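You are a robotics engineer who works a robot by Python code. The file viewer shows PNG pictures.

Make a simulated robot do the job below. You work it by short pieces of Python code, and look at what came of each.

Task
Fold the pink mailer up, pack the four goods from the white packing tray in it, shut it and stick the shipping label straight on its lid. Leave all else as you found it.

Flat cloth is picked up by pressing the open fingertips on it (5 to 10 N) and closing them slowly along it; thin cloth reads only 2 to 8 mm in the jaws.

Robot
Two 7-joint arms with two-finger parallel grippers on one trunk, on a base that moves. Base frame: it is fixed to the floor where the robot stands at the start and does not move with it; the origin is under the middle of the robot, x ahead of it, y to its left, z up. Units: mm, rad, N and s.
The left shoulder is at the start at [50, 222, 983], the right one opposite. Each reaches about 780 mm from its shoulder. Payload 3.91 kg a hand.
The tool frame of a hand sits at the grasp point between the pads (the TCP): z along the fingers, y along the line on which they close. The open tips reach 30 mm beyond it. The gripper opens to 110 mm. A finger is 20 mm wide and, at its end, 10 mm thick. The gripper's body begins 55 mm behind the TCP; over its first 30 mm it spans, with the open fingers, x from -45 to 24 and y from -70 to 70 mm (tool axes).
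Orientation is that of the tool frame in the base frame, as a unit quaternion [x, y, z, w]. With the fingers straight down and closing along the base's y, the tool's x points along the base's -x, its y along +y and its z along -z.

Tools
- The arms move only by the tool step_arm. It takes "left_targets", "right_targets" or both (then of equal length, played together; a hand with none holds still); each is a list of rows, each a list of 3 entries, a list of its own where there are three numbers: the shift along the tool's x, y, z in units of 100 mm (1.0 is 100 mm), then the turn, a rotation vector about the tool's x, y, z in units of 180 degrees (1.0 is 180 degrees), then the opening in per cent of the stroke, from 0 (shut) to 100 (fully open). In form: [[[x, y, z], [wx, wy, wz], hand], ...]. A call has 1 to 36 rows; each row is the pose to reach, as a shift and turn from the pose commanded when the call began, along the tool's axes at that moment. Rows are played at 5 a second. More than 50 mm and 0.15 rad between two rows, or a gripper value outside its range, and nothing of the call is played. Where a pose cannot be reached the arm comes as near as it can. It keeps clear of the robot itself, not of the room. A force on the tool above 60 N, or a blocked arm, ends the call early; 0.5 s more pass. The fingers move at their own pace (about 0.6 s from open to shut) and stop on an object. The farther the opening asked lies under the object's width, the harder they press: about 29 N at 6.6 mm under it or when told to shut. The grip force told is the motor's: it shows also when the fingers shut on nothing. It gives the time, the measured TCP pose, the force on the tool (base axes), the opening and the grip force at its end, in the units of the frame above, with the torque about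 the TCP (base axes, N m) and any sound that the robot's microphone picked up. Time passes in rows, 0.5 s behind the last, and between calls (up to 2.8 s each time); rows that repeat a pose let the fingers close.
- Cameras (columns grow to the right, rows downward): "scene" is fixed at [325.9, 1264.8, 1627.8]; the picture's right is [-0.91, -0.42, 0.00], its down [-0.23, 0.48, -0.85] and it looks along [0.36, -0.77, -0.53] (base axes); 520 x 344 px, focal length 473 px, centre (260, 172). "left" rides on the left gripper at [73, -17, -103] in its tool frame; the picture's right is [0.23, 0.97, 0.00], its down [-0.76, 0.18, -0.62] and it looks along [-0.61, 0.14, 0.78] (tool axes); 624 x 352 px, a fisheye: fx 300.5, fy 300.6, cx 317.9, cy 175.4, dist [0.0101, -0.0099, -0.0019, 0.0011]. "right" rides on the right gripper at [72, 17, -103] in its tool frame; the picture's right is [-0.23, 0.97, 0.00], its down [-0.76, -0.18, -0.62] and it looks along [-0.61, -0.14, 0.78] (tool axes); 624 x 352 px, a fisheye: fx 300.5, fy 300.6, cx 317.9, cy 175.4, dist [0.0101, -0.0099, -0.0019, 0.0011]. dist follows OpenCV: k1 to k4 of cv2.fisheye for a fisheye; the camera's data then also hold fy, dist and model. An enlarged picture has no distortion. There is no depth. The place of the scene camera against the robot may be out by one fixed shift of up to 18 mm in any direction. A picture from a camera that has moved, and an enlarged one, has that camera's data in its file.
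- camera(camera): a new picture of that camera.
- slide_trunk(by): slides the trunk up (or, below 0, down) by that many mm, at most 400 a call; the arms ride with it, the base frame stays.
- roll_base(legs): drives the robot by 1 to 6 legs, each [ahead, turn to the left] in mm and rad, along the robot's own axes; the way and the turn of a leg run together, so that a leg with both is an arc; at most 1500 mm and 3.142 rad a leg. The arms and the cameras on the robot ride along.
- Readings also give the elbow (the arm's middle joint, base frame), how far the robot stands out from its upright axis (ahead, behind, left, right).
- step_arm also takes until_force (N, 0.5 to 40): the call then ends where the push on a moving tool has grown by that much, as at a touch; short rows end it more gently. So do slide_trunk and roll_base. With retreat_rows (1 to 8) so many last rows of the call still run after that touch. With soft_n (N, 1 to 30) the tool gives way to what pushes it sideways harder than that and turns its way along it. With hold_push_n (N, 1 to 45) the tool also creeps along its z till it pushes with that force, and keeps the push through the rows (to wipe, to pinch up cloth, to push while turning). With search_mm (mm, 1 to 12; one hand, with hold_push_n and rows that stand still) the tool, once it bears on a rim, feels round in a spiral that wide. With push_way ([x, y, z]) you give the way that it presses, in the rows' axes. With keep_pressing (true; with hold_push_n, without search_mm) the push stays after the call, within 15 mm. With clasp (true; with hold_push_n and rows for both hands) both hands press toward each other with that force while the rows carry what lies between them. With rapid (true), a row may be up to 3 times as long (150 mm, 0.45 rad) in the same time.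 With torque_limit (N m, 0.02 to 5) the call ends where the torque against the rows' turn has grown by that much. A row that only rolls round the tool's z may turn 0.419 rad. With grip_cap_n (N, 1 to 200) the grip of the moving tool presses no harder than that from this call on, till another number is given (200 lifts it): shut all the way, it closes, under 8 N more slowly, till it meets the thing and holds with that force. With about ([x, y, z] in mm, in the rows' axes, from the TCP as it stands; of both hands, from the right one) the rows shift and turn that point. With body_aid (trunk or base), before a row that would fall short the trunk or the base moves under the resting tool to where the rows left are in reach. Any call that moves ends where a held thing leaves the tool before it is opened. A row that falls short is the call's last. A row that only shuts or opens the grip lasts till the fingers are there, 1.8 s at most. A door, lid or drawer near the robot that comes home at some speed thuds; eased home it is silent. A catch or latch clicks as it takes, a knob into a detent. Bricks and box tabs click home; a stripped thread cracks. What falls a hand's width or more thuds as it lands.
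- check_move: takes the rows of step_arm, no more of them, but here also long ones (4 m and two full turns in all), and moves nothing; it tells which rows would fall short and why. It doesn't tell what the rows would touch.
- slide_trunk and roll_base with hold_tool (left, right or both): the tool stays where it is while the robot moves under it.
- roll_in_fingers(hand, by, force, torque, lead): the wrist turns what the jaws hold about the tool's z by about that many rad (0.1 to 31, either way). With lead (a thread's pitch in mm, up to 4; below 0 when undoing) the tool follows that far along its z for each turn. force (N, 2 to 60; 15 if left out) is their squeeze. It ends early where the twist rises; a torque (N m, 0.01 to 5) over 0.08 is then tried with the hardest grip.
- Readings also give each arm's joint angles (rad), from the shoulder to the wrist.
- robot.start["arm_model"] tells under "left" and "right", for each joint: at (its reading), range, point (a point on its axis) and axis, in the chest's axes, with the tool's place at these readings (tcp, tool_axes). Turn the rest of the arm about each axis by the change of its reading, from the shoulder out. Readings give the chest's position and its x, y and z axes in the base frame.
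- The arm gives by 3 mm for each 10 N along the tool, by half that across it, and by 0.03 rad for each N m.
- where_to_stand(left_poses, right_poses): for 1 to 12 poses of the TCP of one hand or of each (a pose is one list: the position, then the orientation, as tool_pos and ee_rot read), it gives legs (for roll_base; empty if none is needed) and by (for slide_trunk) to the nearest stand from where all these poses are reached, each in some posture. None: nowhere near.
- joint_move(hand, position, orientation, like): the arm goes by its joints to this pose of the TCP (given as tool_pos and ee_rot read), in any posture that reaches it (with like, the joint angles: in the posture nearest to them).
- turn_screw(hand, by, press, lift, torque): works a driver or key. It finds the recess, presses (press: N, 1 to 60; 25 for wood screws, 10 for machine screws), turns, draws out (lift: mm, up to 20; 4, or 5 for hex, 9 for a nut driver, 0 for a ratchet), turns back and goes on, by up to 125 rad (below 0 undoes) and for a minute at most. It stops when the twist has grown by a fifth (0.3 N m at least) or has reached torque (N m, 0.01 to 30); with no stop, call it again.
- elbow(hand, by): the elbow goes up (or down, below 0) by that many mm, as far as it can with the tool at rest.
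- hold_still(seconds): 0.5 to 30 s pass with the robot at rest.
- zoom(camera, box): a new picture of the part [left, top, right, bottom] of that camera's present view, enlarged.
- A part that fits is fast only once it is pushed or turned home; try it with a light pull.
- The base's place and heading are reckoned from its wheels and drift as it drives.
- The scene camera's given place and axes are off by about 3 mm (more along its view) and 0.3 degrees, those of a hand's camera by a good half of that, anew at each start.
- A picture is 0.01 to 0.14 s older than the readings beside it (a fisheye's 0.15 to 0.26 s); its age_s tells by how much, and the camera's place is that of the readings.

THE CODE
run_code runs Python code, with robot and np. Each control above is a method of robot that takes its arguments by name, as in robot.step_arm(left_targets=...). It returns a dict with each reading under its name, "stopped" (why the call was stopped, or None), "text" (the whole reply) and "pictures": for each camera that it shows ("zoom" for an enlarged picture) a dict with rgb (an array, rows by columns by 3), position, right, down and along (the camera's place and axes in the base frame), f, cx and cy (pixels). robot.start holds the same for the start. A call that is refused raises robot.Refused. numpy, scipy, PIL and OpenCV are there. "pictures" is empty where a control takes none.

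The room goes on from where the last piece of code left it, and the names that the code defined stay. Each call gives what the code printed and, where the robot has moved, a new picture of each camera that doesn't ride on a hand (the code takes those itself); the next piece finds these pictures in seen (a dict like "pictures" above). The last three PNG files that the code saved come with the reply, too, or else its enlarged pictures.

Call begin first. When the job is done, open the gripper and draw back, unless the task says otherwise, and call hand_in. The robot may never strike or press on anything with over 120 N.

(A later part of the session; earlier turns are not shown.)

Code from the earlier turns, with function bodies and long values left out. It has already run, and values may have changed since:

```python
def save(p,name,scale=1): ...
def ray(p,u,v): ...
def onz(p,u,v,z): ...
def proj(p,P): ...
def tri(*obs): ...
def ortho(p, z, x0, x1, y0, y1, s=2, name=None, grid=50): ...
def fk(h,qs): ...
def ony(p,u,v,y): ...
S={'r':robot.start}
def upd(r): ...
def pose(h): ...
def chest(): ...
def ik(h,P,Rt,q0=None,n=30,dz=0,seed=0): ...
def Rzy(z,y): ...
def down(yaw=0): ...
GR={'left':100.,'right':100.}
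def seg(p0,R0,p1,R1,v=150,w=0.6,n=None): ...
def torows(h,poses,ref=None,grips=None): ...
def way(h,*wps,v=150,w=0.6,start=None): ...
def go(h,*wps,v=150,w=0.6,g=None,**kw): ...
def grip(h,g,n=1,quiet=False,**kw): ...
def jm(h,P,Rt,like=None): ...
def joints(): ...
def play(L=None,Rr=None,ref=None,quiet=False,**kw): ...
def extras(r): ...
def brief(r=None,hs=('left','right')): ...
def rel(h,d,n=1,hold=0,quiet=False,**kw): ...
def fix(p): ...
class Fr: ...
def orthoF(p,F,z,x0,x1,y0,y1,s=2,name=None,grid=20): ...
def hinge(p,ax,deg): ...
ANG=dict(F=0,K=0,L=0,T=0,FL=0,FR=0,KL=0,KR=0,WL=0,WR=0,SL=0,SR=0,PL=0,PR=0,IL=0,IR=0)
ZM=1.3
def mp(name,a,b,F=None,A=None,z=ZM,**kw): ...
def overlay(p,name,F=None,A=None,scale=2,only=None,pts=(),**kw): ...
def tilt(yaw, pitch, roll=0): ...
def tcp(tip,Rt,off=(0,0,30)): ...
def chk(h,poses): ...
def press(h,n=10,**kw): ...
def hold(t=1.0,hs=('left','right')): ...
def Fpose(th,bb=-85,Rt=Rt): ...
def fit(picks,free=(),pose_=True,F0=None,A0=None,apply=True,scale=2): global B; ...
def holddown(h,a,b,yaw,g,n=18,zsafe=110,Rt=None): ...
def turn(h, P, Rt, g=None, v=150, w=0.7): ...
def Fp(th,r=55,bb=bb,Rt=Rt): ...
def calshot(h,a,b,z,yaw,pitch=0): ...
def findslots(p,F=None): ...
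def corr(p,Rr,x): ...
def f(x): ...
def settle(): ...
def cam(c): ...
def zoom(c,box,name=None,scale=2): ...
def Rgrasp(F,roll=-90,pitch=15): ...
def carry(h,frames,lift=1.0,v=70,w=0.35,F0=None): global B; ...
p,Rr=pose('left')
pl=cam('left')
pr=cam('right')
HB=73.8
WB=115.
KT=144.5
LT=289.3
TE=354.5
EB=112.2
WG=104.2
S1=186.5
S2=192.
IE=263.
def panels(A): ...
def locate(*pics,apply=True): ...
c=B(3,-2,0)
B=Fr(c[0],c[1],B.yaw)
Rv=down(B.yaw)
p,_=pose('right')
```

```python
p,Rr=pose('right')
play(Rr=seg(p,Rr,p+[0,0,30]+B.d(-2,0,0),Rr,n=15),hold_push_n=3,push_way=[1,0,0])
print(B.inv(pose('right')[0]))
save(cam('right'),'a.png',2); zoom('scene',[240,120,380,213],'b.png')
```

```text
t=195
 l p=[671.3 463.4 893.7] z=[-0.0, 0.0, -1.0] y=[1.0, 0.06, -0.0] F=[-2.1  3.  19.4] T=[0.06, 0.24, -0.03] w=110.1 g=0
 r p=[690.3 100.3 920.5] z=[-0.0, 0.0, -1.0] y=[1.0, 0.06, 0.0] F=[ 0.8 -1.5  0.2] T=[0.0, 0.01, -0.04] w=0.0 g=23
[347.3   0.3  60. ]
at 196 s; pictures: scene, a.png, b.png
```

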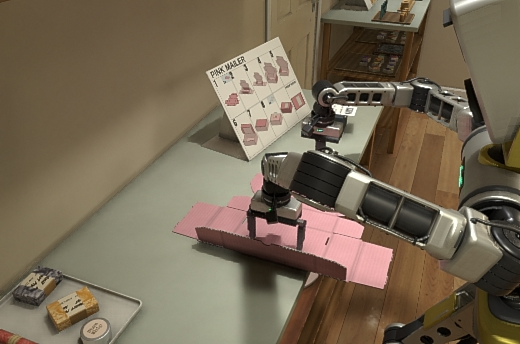

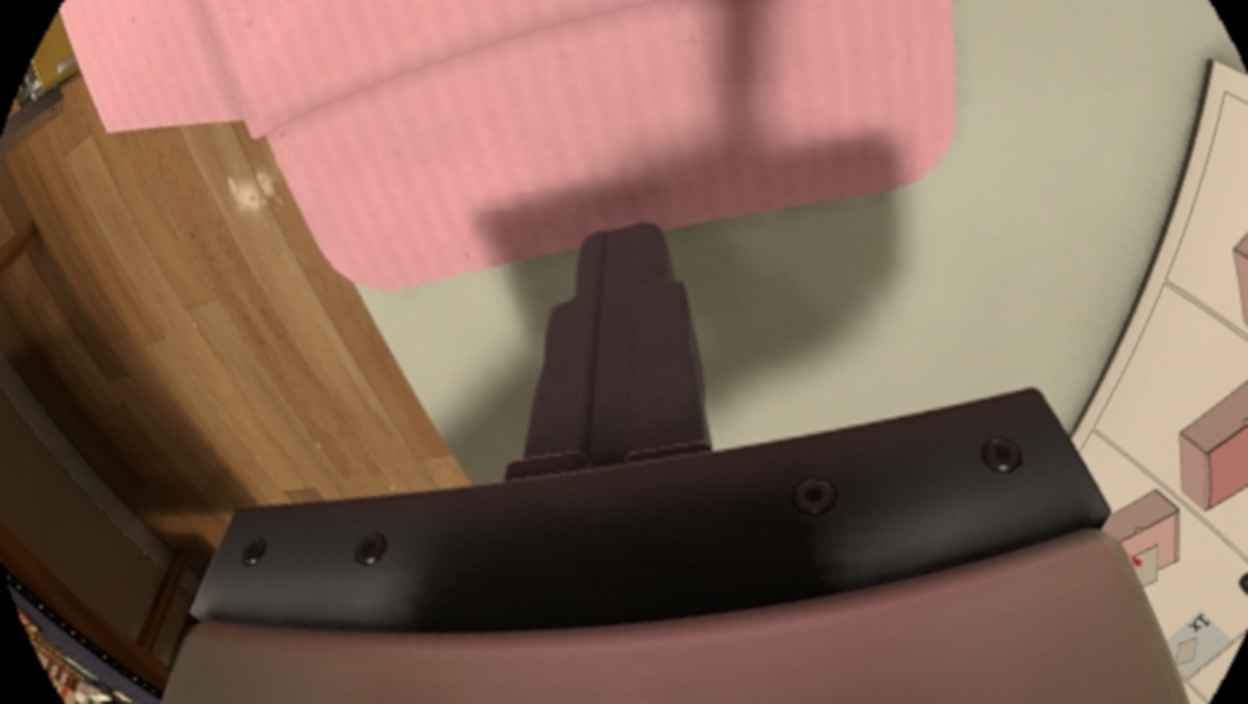

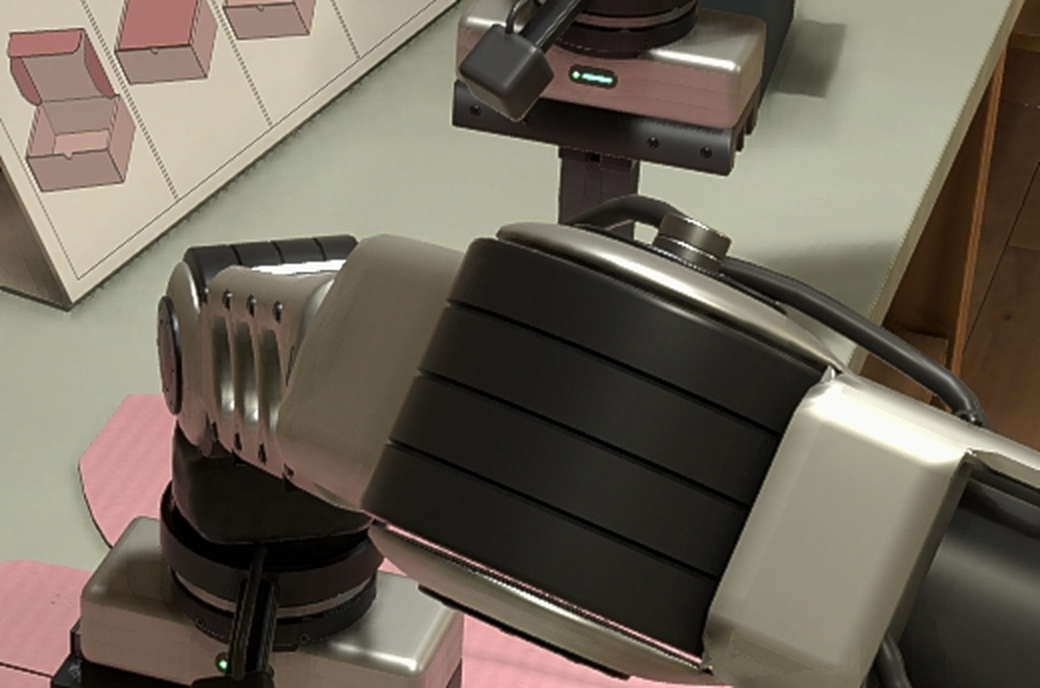

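```python
def Rside(F,dirv,lean,camdir):
    # tool y along dirv (horizontal, in frame F; from the working finger toward the other), tips leaned by lean toward dirv; camera toward camdir
    d=F.d(*dirv,0); z=np.array([0,0,-1.])*np.cos(np.radians(lean))+d*np.sin(np.radians(lean))
    Rt=Rzy(z,d); s=1
    if Rt.apply([1,0,0])@F.d(*camdir,0)<0: Rt=Rzy(z,-d); s=-1
    return Rt,s   # working finger's pad is at tool y=-s*width/2
Rt,sg=Rside(B,(-1,0),3,(0,-1)); off=(0,-sg*55,30); print(sg)
turn('right',tcp(B(TE+7,0,40),Rt,off),Rt,100)
go('right',tcp(B(TE+7,0,8),Rt,off),quiet=True)
go('right',tcp(B(TE+7,0,-5),Rt,off),v=10,until_force=2.5,quiet=True); hold(0.6,('right',))
def tp(h,off): p,Rr=pose(h); return B.inv(p+Rr.apply(off))
print(tp('right',off))
rel('right',B.d(-12,0,0.2),n=10,until_force=5); print(tp('right',off)); hold(0.6,('right',))
save(cam('right'),'a.png',2)
zoom('right',[150,90,270,210],'b.png')
```

```text
1
  >> ["stopped in row 7 (right hand): the force on the tool changed by as much as was asked; the commanded pose now lies on the row's line, as far along as the tool got"]
t=202
 r p=[688.1 138.6 893.2] z=[-0.0, 0.05, -1.0] y=[-0.06, 1.0, 0.05] F=[-0.6  0.1  0.8] T=[-0.01, 0.02, 0.01] w=109.9 g=0
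[362.4   0.5  -0. ]
  >> ["stopped in row 10 (right hand): the force on the tool changed by as much as was asked; the commanded pose now lies on the row's line, as far along as the tool got"]
t=204
 r p=[686.4 146.9 891.9] z=[-0.0, 0.05, -1.0] y=[-0.06, 1.0, 0.05] F=[-0.4 -3.   0.8] T=[-0.13, 0.06, -0.07] w=110.0 g=0
[354.1  -0.7  -1.1]
t=205
 r p=[686.6 146.9 891.9] z=[-0.0, 0.05, -1.0] y=[-0.06, 1.0, 0.05] F=[-2.2 -2.2 -0.3] T=[-0.1, 0.0, -0.05] w=110.0 g=0
at 206 s; pictures: scene, a.png, b.png
```

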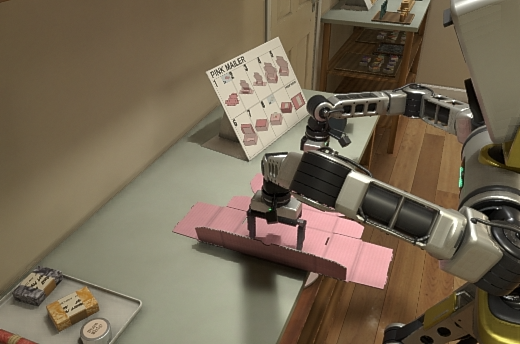

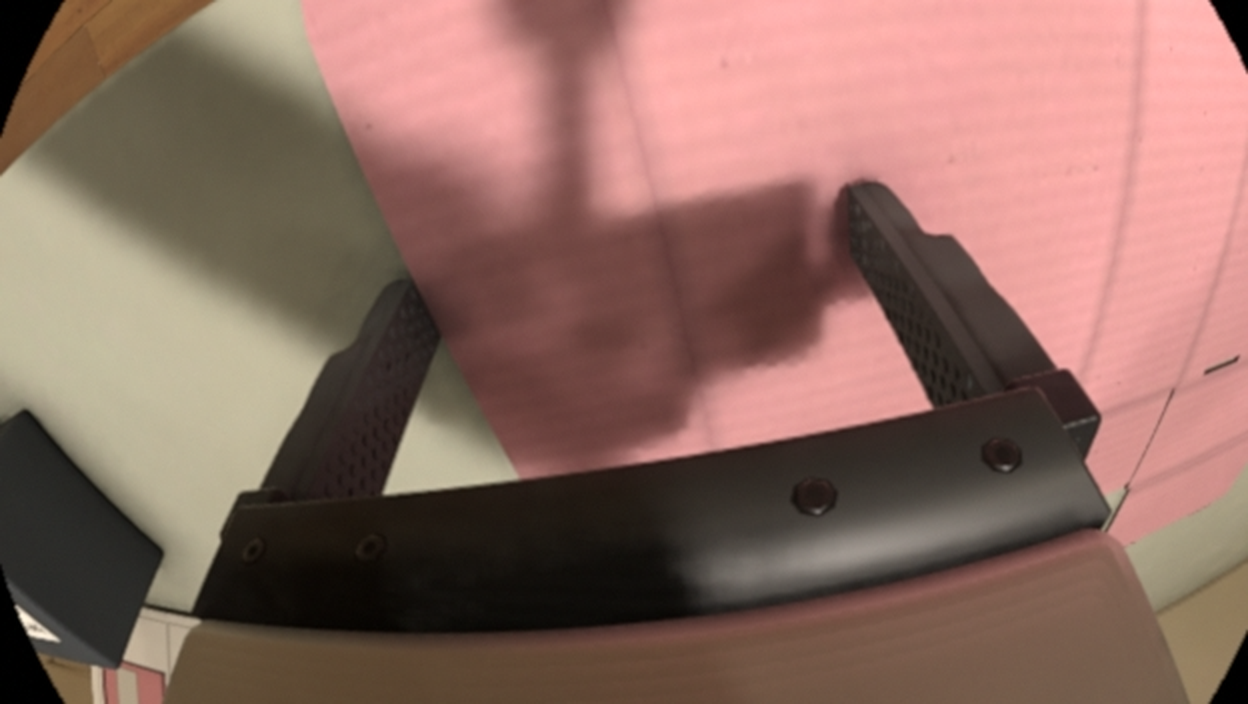

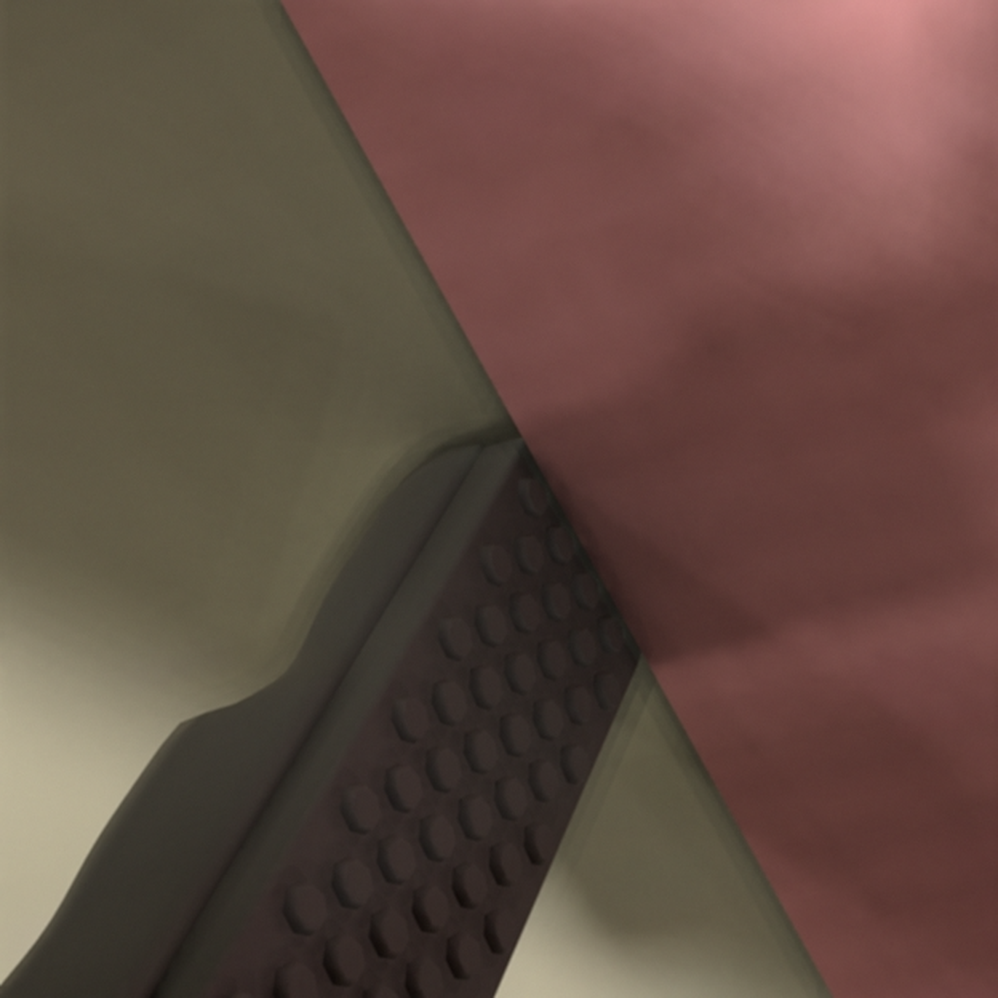

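```python
rel('right',B.d(-1.0,0,0),hold=2)
p,Rr=pose('right')
ps_=[(p+B.d(-(0.05*z+z*z/420),0,z),Rr) for z in np.arange(2,31,2.)]
play(Rr=ps_); hold(0.6,('right',)); print(tp('right',off))
save(cam('right'),'a.png',2)
```

```text
t=206
 r p=[686.7 147.  891.8] z=[-0.0, 0.05, -1.0] y=[-0.06, 1.0, 0.05] F=[-0.3 -3.7 -0.2] T=[-0.19, 0.03, -0.05] w=110.0 g=0
t=210
 l p=[671.5 463.3 893.7] z=[-0.0, 0.0, -1.0] y=[1.0, 0.06, -0.0] F=[-3.   3.  20.7] T=[0.09, 0.23, -0.04] w=110.1 g=0
 r p=[686.8 149.4 922.9] z=[-0.0, 0.04, -1.0] y=[-0.06, 1.0, 0.04] F=[ 0.1 -4.9  0.8] T=[-0.14, -0.01, 0.02] w=110.0 g=0
t=210
 r p=[686.8 149.5 923. ] z=[-0.0, 0.04, -1.0] y=[-0.06, 1.0, 0.04] F=[ 0.5 -4.6 -0.8] T=[-0.18, 0.01, -0.02] w=110.0 g=0
[351.6  -0.3  30.1]
at 211 s; pictures: scene, a.png
```

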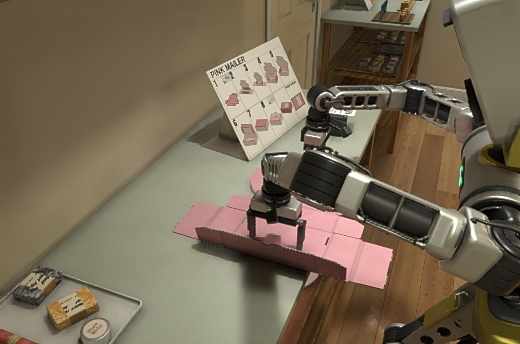

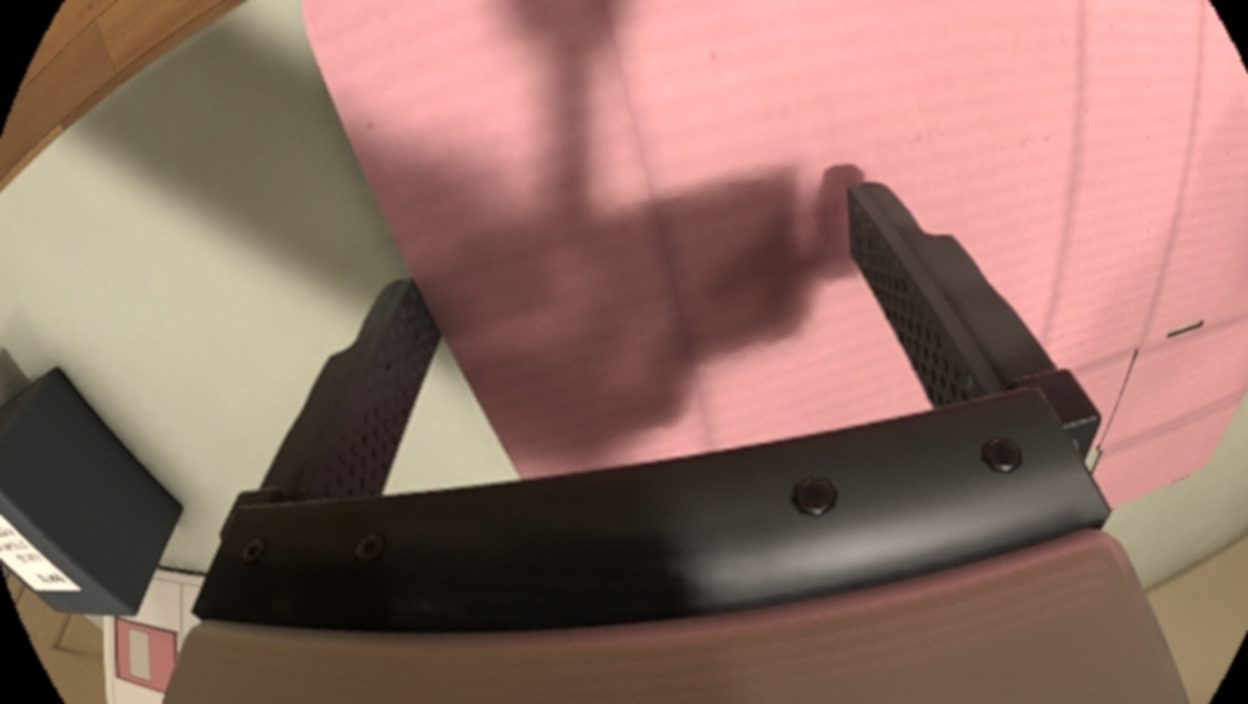

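```python
def Kp(th,r,lean,b=0,w=110):
    Rt,sg=Rside(B,(-1,0),lean,(0,-1)); t=np.radians(th)
    return (tcp(B(HB+r*np.cos(t),b,1.3+r*np.sin(t)),Rt,(0,-sg*w/2,29)),Rt)
ps_=[Kp(6.3+19*s,278.6-5*s,3+47*s) for s in np.linspace(0,1,21)[1:]]
chk('right',ps_+[Kp(28,250,55),Kp(60,250,45),Kp(85,250,25)])
play(Rr=ps_); hold(0.6,('right',)); print(tp('right',off))
save(cam('right'),'a.png',2); joints()
```

```text
every row is in reach
t=215
 l p=[672.7 463.8 892.2] z=[-0.0, 0.0, -1.0] y=[1.0, 0.06, -0.0] F=[-2.8  3.5 21.3] T=[0.1, 0.21, -0.02] w=110.1 g=0
 r p=[ 686.7  140.4 1039.9] z=[-0.05, 0.77, -0.64] y=[-0.05, 0.64, 0.77] F=[ 0.  -0.3  0. ] T=[-0.01, 0.01, -0.04] w=110.0 g=0
t=216
 r p=[ 686.8  140.4 1039.8] z=[-0.05, 0.77, -0.64] y=[-0.05, 0.64, 0.77] F=[ 1.1  0.6 -0.6] T=[0.01, 0.02, -0.01] w=110.0 g=0
[319.   -0.3 117.8]
left [1.925, 0.154, -2.225, 1.431, -1.08, 1.075, 2.595] [513.1, 663.1, 1210.2]
right [1.234, 1.079, -0.937, 1.4, -0.944, 1.585, -2.766] [428.3, -70.4, 1077.5]
at 216 s; pictures: scene, a.png
```

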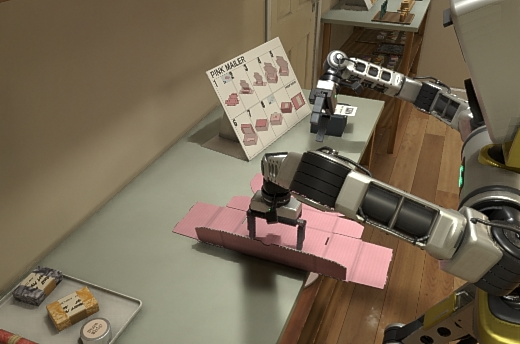

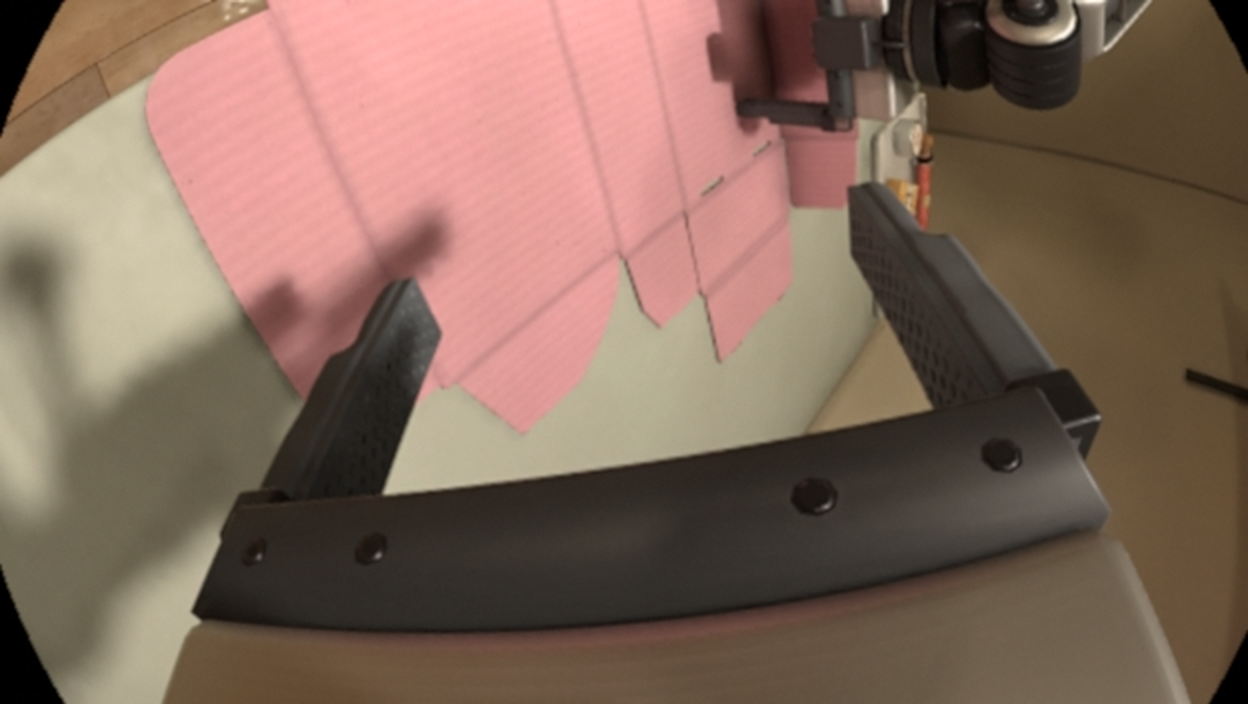

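```python
def Ep(a,z,lean,b=0,w=110):
    Rt,sg=Rside(B,(-1,0),lean,(0,-1))
    return (tcp(B(a,b,z),Rt,(0,-sg*w/2,30)),Rt)
go('right',Ep(TE+9,40,3),quiet=True); go('right',Ep(TE+6,8,3),quiet=True)
pr=cam('right'); orthoF(pr,B,2.5,280,380,-60,100,s=4,name='b.png',grid=10)
go('right',Ep(TE+6,-5,3),v=10,until_force=2.5,quiet=True)
rel('right',B.d(-12,0,0),n=10,until_force=6); rel('right',B.d(-1,0,0),hold=2)
a0,b0,z0=tp('right',off); print(a0,b0,z0)
p,Rr=pose('right')
play(Rr=[(p+B.d(-(0.04*z+z*z/170),0,z),Rr) for z in np.arange(2,23,2.)],quiet=True); hold(0.5,('right',))
a1,b1,z1=tp('right',off); print(a1,b1,z1)
play(Rr=[Ep(a1-7*s,z1+2*s,3+42*s,b1) for s in np.linspace(0,1,13)[1:]],quiet=True); hold(0.5,('right',))
print(tp('right',off))
save(cam('right'),'a.png',2); joints()
```

```text
>> ["stopped in row 6 (right hand): the force on the tool changed by as much as was asked; the commanded pose now lies on the row's line, as far along as the tool got"]
  >> ["stopped in row 9 (right hand): the force on the tool changed by as much as was asked; the commanded pose now lies on the row's line, as far along as the tool got"]
t=223
 r p=[687.5 147.4 894.6] z=[-0.01, 0.05, -1.0] y=[-0.06, 1.0, 0.05] F=[ 0.8 -2.   0.1] T=[-0.1, -0.01, 0.02] w=110.0 g=0
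t=224
 r p=[687.5 147.5 894.5] z=[-0.01, 0.05, -1.0] y=[-0.07, 1.0, 0.05] F=[ 1.  -3.2 -0.7] T=[-0.09, -0.03, 0.06] w=110.0 g=0
353.49522936150123 0.5674826869107071 1.389318475096843
t=227
 r p=[686.5 148.6 916.8] z=[-0.01, 0.04, -1.0] y=[-0.06, 1.0, 0.04] F=[ 0.1 -6.5  0.3] T=[-0.24, -0.01, 0.01] w=110.0 g=0
352.5293284841815 -0.47531839707302365 24.01075670105149
t=230
 r p=[691.7 114.8 945.8] z=[-0.03, 0.69, -0.72] y=[-0.04, 0.72, 0.69] F=[  1.7 -13.4   1.3] T=[-0.78, -0.1, 0.1] w=110.0 g=0
[351.8   2.5  25.6]
left [1.922, 0.154, -2.231, 1.429, -1.084, 1.073, 2.594] [513.1, 664.3, 1211.8]
right [1.082, 1.101, -0.991, 1.382, -1.066, 1.484, -2.915] [416.6, -73.8, 1060.8]
at 231 s; pictures: scene, b.png, a.png
```

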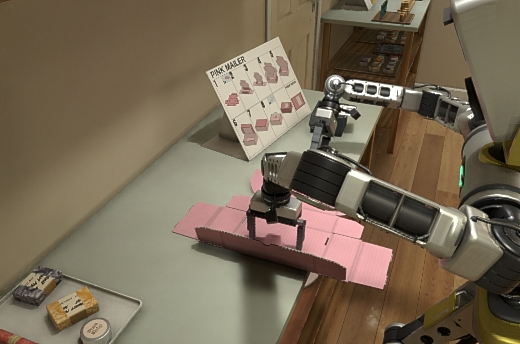

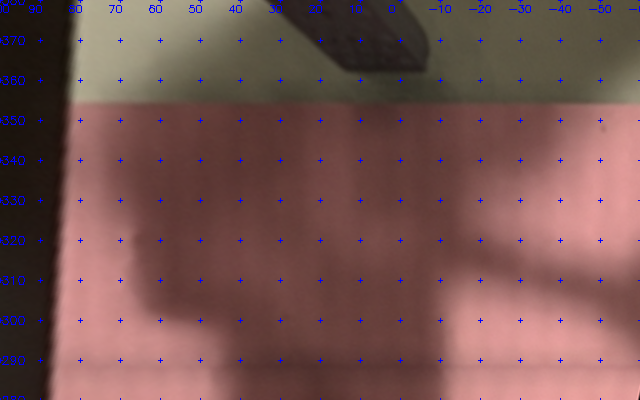

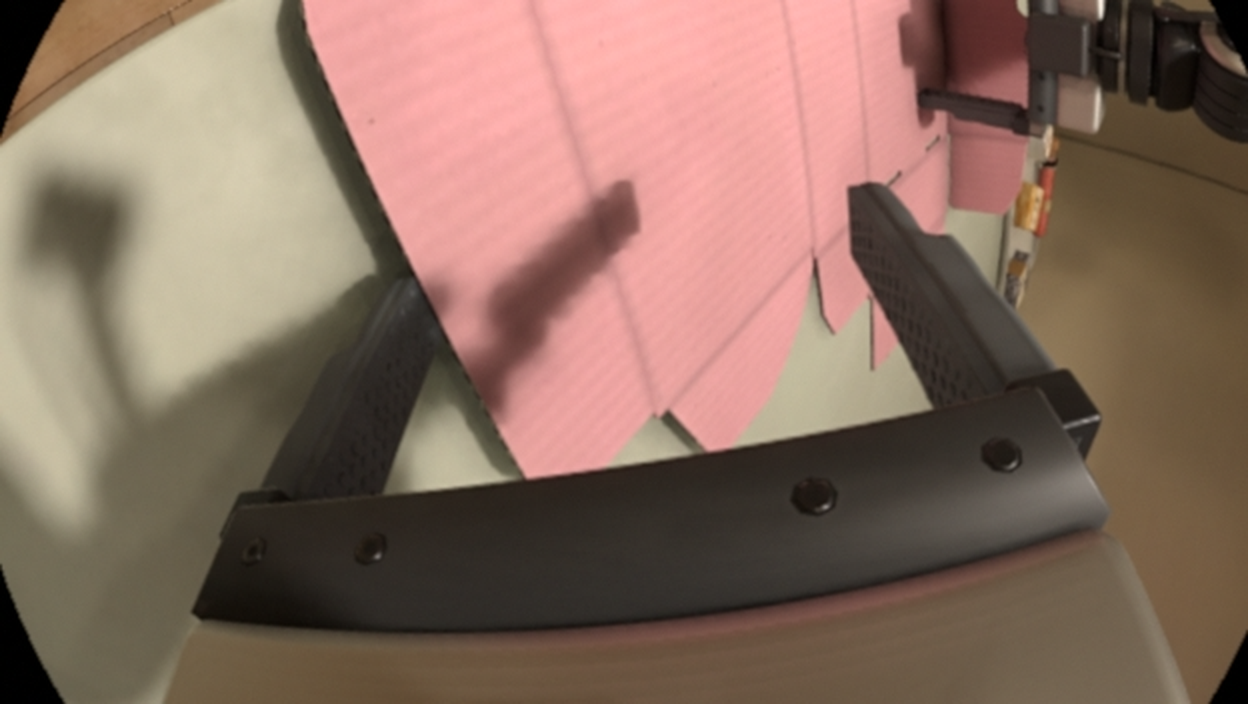

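```python
def Fb(h): return B.R.inv().apply(S['r'][h+'_contact_force'])
for i in range(9):
    a,b,z=tp('right',off); v=np.array([a-HB,z-1.3]); r_=np.linalg.norm(v); th=np.arctan2(v[1],v[0]); f=Fb('right')
    C=f[0]*np.cos(th)+f[2]*np.sin(th); V=-f[0]*np.sin(th)+f[2]*np.cos(th)
    print('th %.1f r %.1f C %.1f V %.1f'%(np.degrees(th),r_,C,V))
    if C<1.2: break
    dr=np.clip((C-5.5)*0.3,-1.5,2)-(0.7+0.25*i)
    p,Rr=pose('right'); ps_=[]
    for s in (.25,.5,.75,1,1,1):
        t=th+np.radians(4)*s; rr=r_+dr*s
        ps_.append((p+B.d(rr*np.cos(t)-v[0],0,rr*np.sin(t)-v[1]),Rr))
    play(Rr=ps_,quiet=True)
print(tp('right',off),Fb('right'))
save(cam('right'),'a.png',2)
```

```text
th 5.0 r 279.0 C 12.7 V -0.0
th 9.0 r 279.1 C 10.2 V -0.7
th 13.1 r 278.1 C 9.5 V 0.3
th 17.0 r 277.1 C 6.6 V -0.5
th 21.3 r 276.8 C 7.1 V -2.2
th 25.5 r 275.4 C 5.5 V -0.1
th 29.4 r 272.9 C 6.0 V -1.3
th 33.5 r 270.6 C 6.2 V -0.4
th 37.6 r 268.9 C 4.3 V -1.4
[271.4   0.2 177.5] [ 3.7 -0.4  1.5]
at 243 s; pictures: scene, a.png
```

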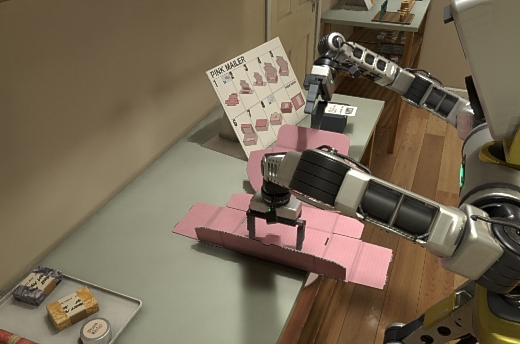

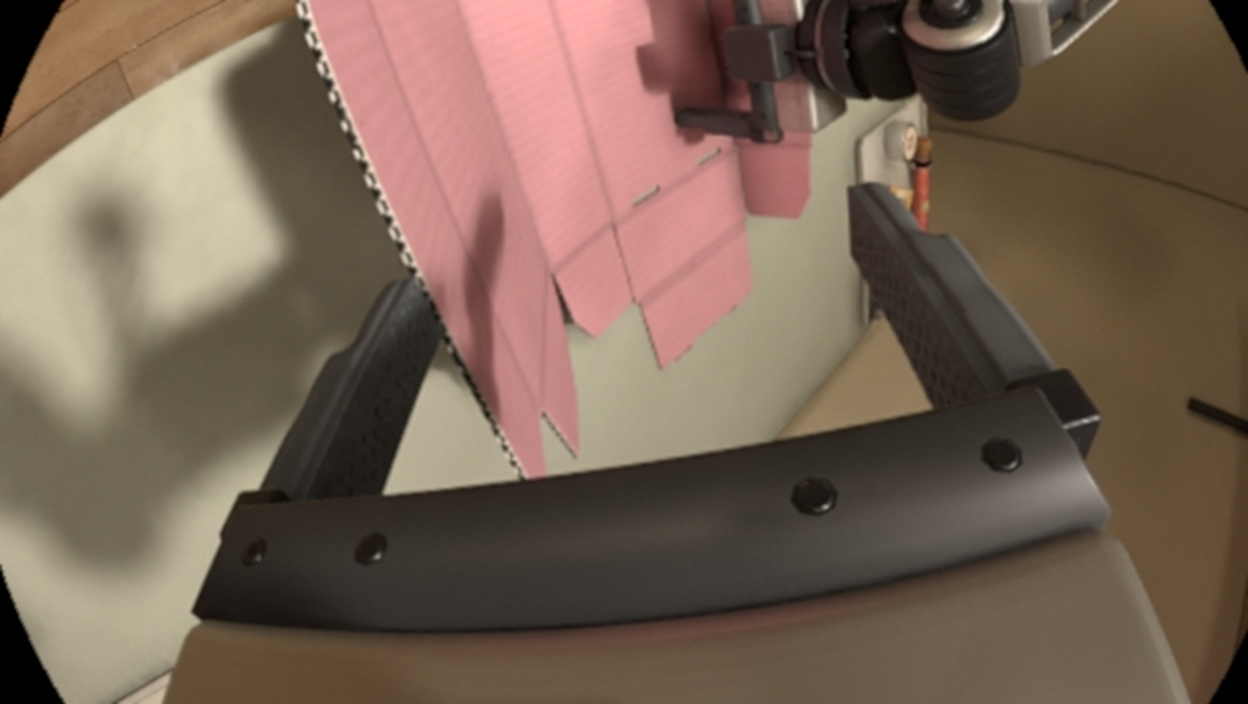

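```python
def arc_rel(h,off,pts,**kw):
    a,b,z=tp(h,off); p,Rr=pose(h)
    return play(**{('L' if h=='left' else 'Rr'):[(p+B.d(HB+r_*np.cos(np.radians(t))-a,0,1.3+r_*np.sin(np.radians(t))-z),Rr) for t,r_ in pts]},**kw)
arc_rel('right',off,[(41.7+i*1.5,264.5-i*0.2) for i in range(1,8)],quiet=True); print(Fb('right'))
arc_rel('right',off,[(52-i*2.5,263+i*1.5) for i in range(1,11)]+[(26,285),(25,295)],quiet=True); print(Fb('right'))
pr=cam('right'); save(pr,'a.png',2); ps=zoom('scene',[200,100,380,220],'b.png')
```

```text
[1.7 0.3 0.2]
[ 0.5  1.2 -0.3]
at 248 s; pictures: scene, a.png, b.png
```

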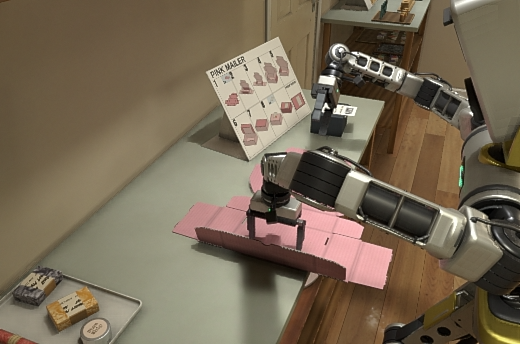

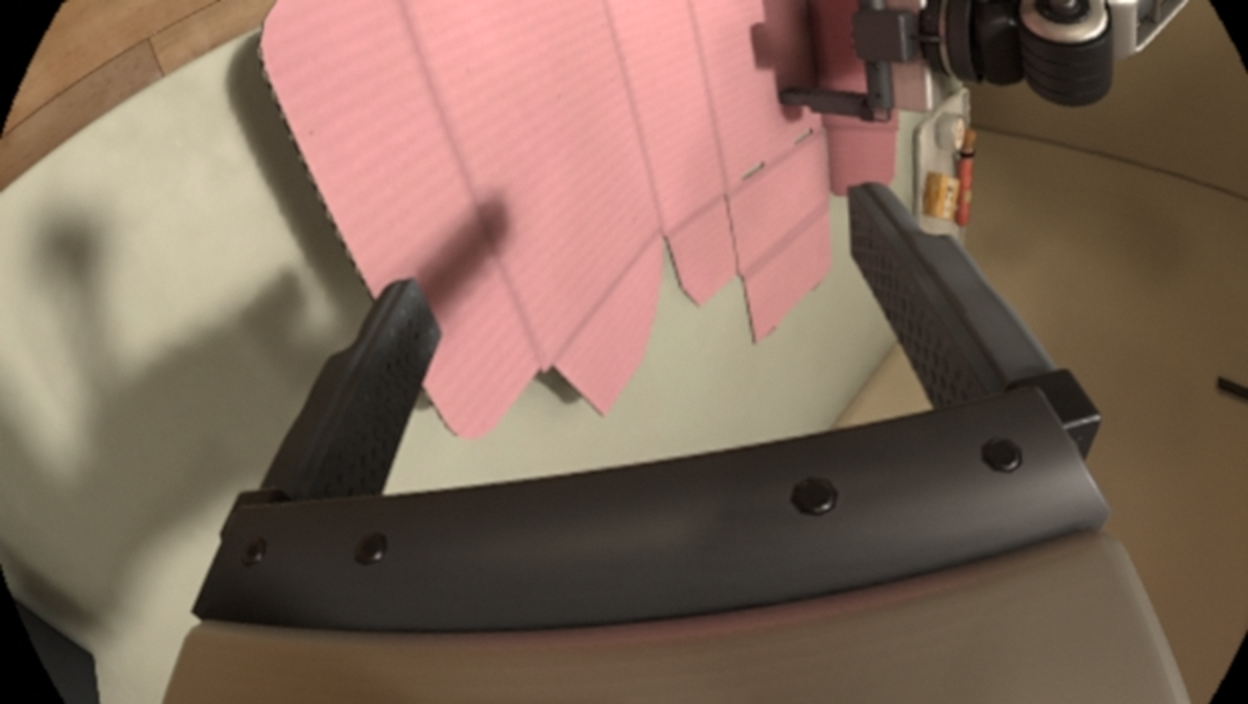

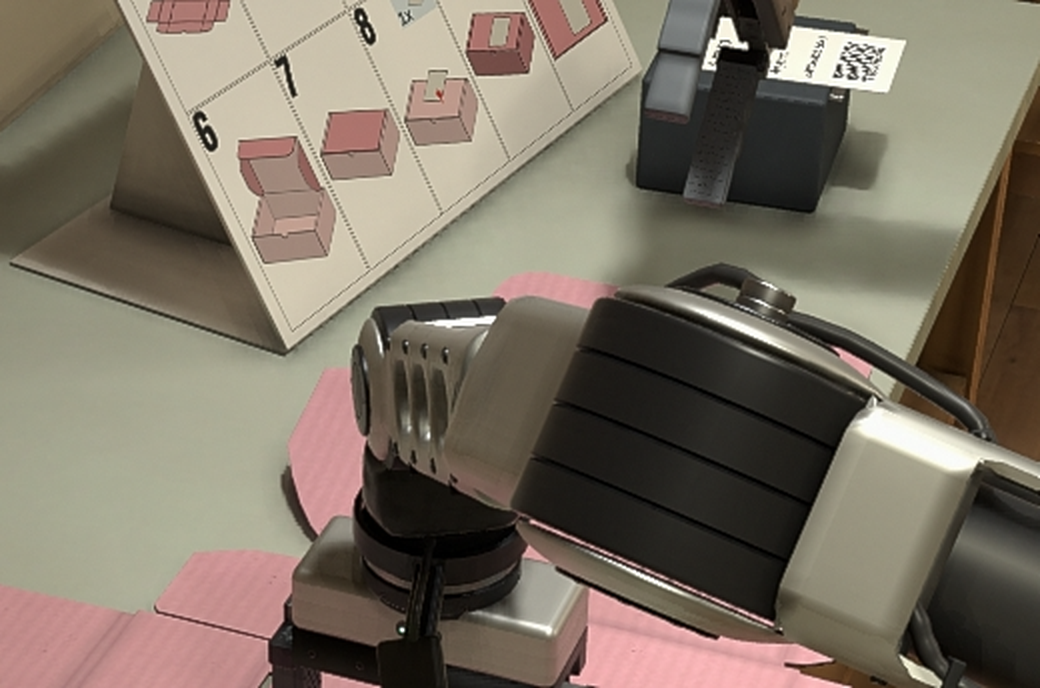

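```python
fit([(pr,(547,370),'L',LT,WG),(pr,(604,414),'WL',261,166.3),(pr,(457,435),'T',TE,82),(pr,(664,236),'K',KT,108),(pr,(699,305),'KL',127.5,182.5)],['K','L','T'],pose_=False)
print(B.inv(mp('T',TE,0)))
def Np(a,z,lean,b=0):
    Rt=tilt(B.yaw,-lean); return (tcp(B(a,b,z),Rt,(10,0,28)),Rt)
GR['right']=0
chk('right',[Np(385,100,45),Np(375,22,45),Np(335,22,45),Np(300,120,50),Np(200,220,50),Np(130,245,45),Np(110,100,65),Np(90,55,65),Np(45,45,55)])
go('right',Np(385,100,45),quiet=True); go('right',Np(378,24,45),v=80); joints()
pr=cam('right'); overlay(pr,'a.png')
```

```text
Fr(668.2,446.9,-86.40) {'K': np.float64(-0.2), 'L': np.float64(18.1), 'T': np.float64(3.4)} res [1.7 2.6 1.  2.6 2.7]
[343.   -0.   69.4]
every row is in reach
t=253
 l p=[672.6 464.3 893.3] z=[0.0, 0.0, -1.0] y=[1.0, 0.06, 0.0] F=[-1.3  3.5 20.9] T=[0.1, 0.3, -0.03] w=110.1 g=0
 r p=[694.2  44.4 897.4] z=[-0.04, 0.71, -0.71] y=[1.0, 0.06, 0.0] F=[ 0.1  0.7 -0.1] T=[0.01, -0.01, 0.03] w=0.0 g=22
left [1.916, 0.152, -2.231, 1.428, -1.086, 1.068, 2.594] [514.9, 664.0, 1211.7]
right [1.107, 1.1, -1.161, 1.079, -0.962, 1.532, -1.681] [416.4, -74.7, 1063.0]
at 253 s; pictures: scene, a.png
```

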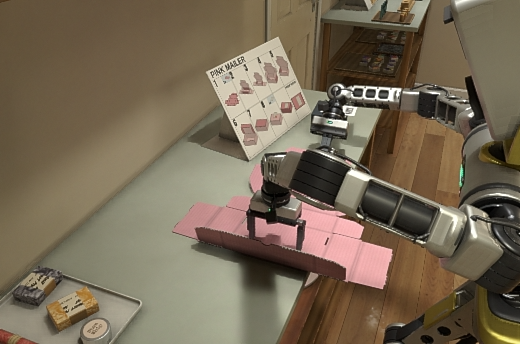

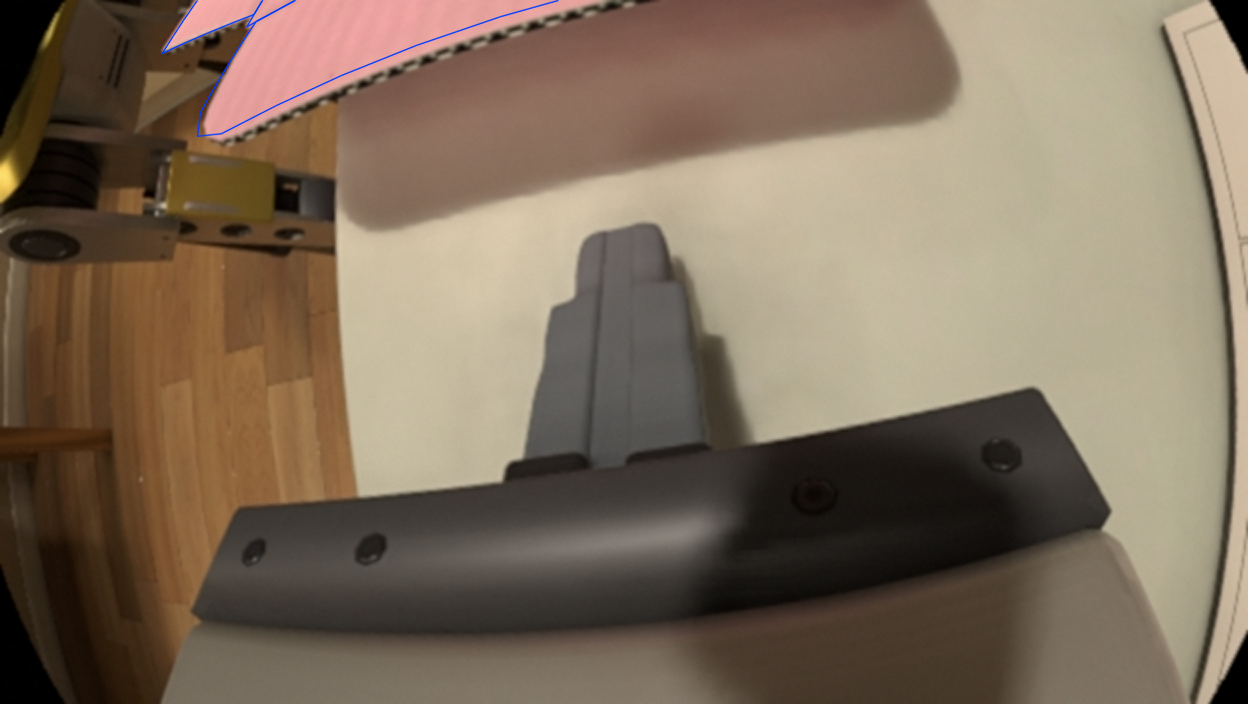

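```python
arc=[Np(HB+250*np.cos(np.radians(t)),1.3+250*np.sin(np.radians(t)),45+ (t-13)*0.5) for t in range(13,58,4)]
rest=[Np(170,160,78),Np(125,115,80),Np(108,85,75),Np(96,54,70)]
chk('right',[Np(325,52,45)]+arc[::3]+rest)
play(Rr=way('right',Np(330,40,45),*arc,v=90,w=0.5))
print(Fb('right'))
for wp in rest:
    go('right',wp,v=60,w=0.4,quiet=True); print(tp('right',(10,0,28)),Fb('right'))
brief(); joints()
save(cam('right'),'a.png',2); save(cam('left'),'b.png',2)
```

```text
every row is in reach
t=257
 l p=[672.6 464.1 893.3] z=[0.0, 0.0, -1.0] y=[1.0, 0.06, 0.0] F=[-1.3  4.1 20.8] T=[0.11, 0.28, -0.07] w=110.1 g=0
 r p=[ 686.3  208.1 1074.8] z=[-0.06, 0.92, -0.39] y=[1.0, 0.06, 0.0] F=[ 0.9 -0.8  0. ] T=[-0.02, 0.02, 0.03] w=0.0 g=22
[0.9 0.8 0. ]
[171.   -2.5 158.1] [ 1.3 -0.1  1. ]
[125.2   1.7 117.3] [2.2 0.4 2. ]
[109.2  -2.2  84.3] [ 2.4 -0.3  2.8]
[95.5 -0.7 65. ] [ 8.4 -6.3 23.2]
t=262
 l p=[672.6 463.9 892.7] z=[0.0, -0.02, -1.0] y=[1.0, 0.06, 0.0] F=[ 2.7  3.4 17.9] T=[-0.32, 0.42, -0.1] w=110.1 g=0
 r p=[675.4 321.9 925.1] z=[-0.06, 0.94, -0.32] y=[1.0, 0.07, 0.01] F=[-5.8 -8.8 23.2] T=[0.4, 0.16, 0.12] w=0.0 g=23
left [1.915, 0.161, -2.225, 1.428, -1.082, 1.065, 2.587] [511.5, 667.7, 1211.6]
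right [0.981, 0.848, -1.162, 1.534, -0.731, 0.963, -1.421] [457.9, -25.8, 1011.2]
at 262 s; pictures: scene, a.png, b.png
```

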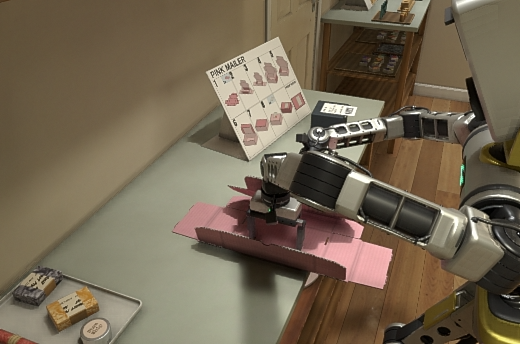

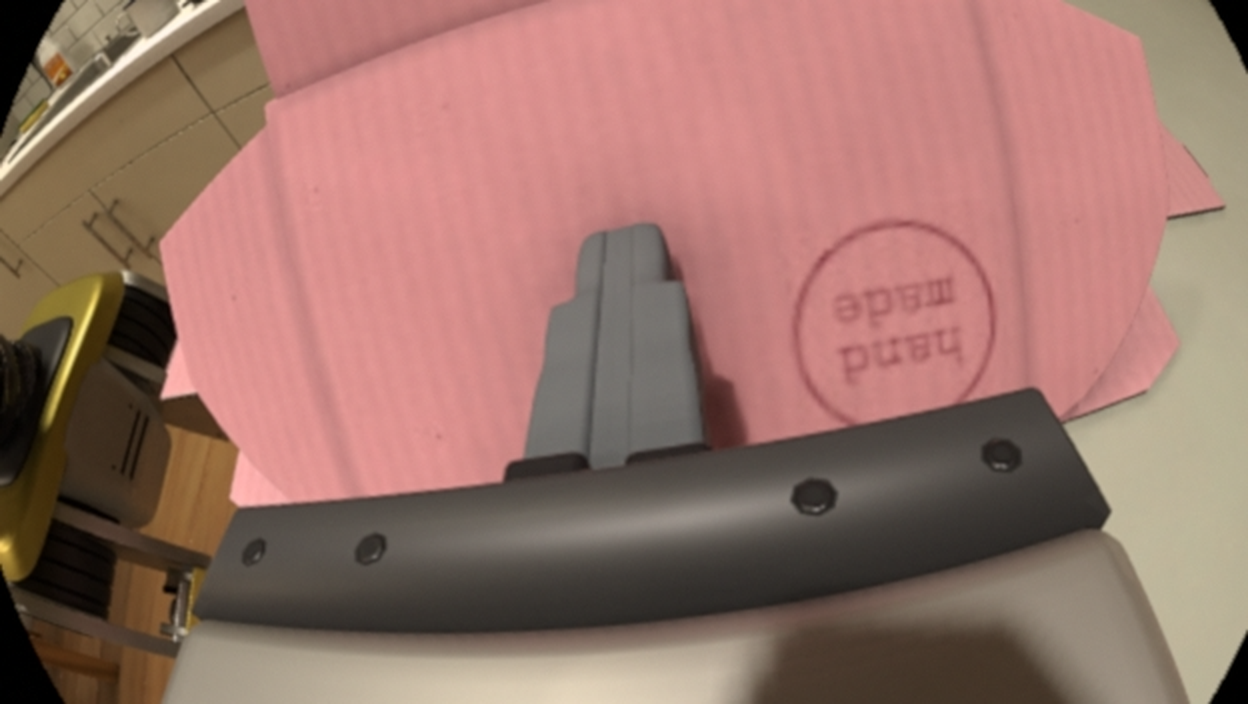

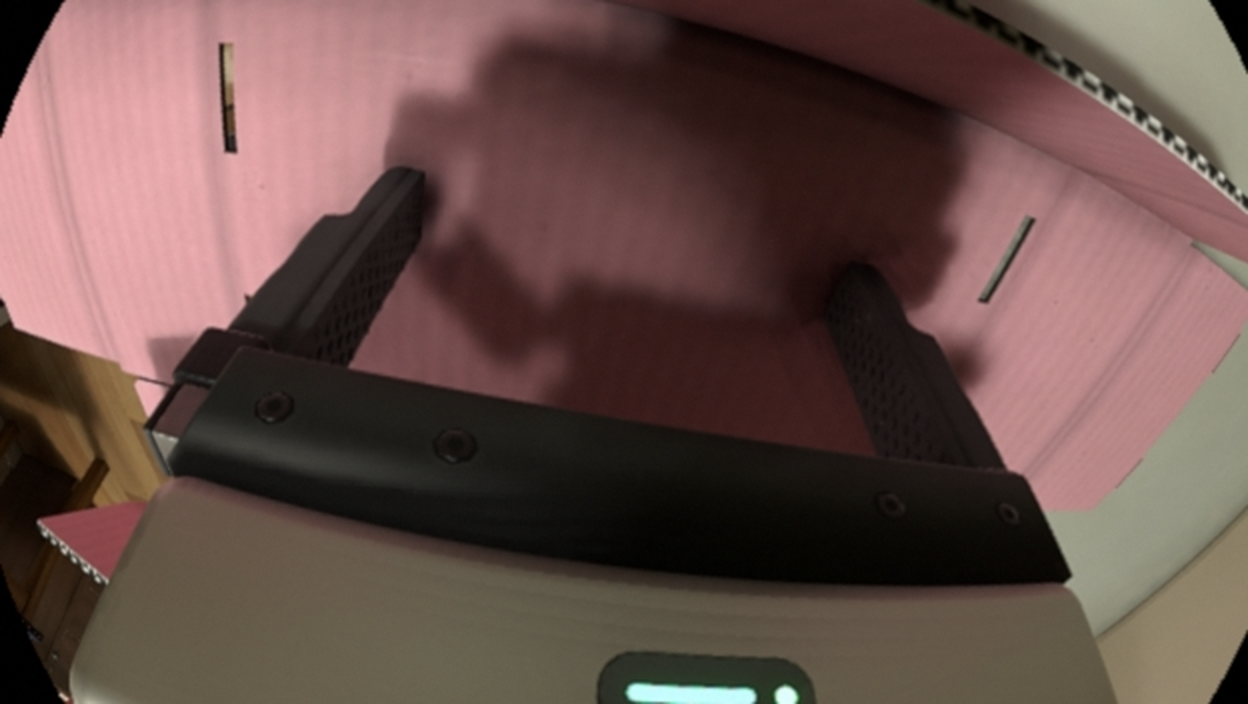

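```python
pr0=cam('right')
fit([(pr0,(270,103),'L',LT,-WG),(pr0,(160,243),'WR',261,-166.3),(pr0,(1142,40),'WL',261,166.3),(pr0,(1180,343),'KL',127.5,182.5)],['K','L'],pose_=False,A0=dict(ANG,K=40,L=60))
go('right',Np(115,90,72),v=40,quiet=True); brief()
pr=cam('right'); overlay(pr,'a.png'); ps=zoom('scene',[200,130,340,223]); overlay(ps,'b.png')
```

```text
Fr(668.2,446.9,-86.40) {'K': np.float64(-0.7), 'L': np.float64(135.7)} res [2.  0.3 2.4 0.9]
t=264
 l p=[672.6 463.7 892.7] z=[0.0, -0.0, -1.0] y=[1.0, 0.06, 0.0] F=[-0.1  2.2 19.9] T=[0.1, 0.28, -0.06] w=110.1 g=0
 r p=[679.6 301.4 937.9] z=[-0.06, 0.94, -0.34] y=[1.0, 0.06, -0.01] F=[-0.5 -0.8  0.1] T=[-0.01, 0.03, -0.02] w=0.0 g=23
at 264 s; pictures: scene, a.png, b.png
```

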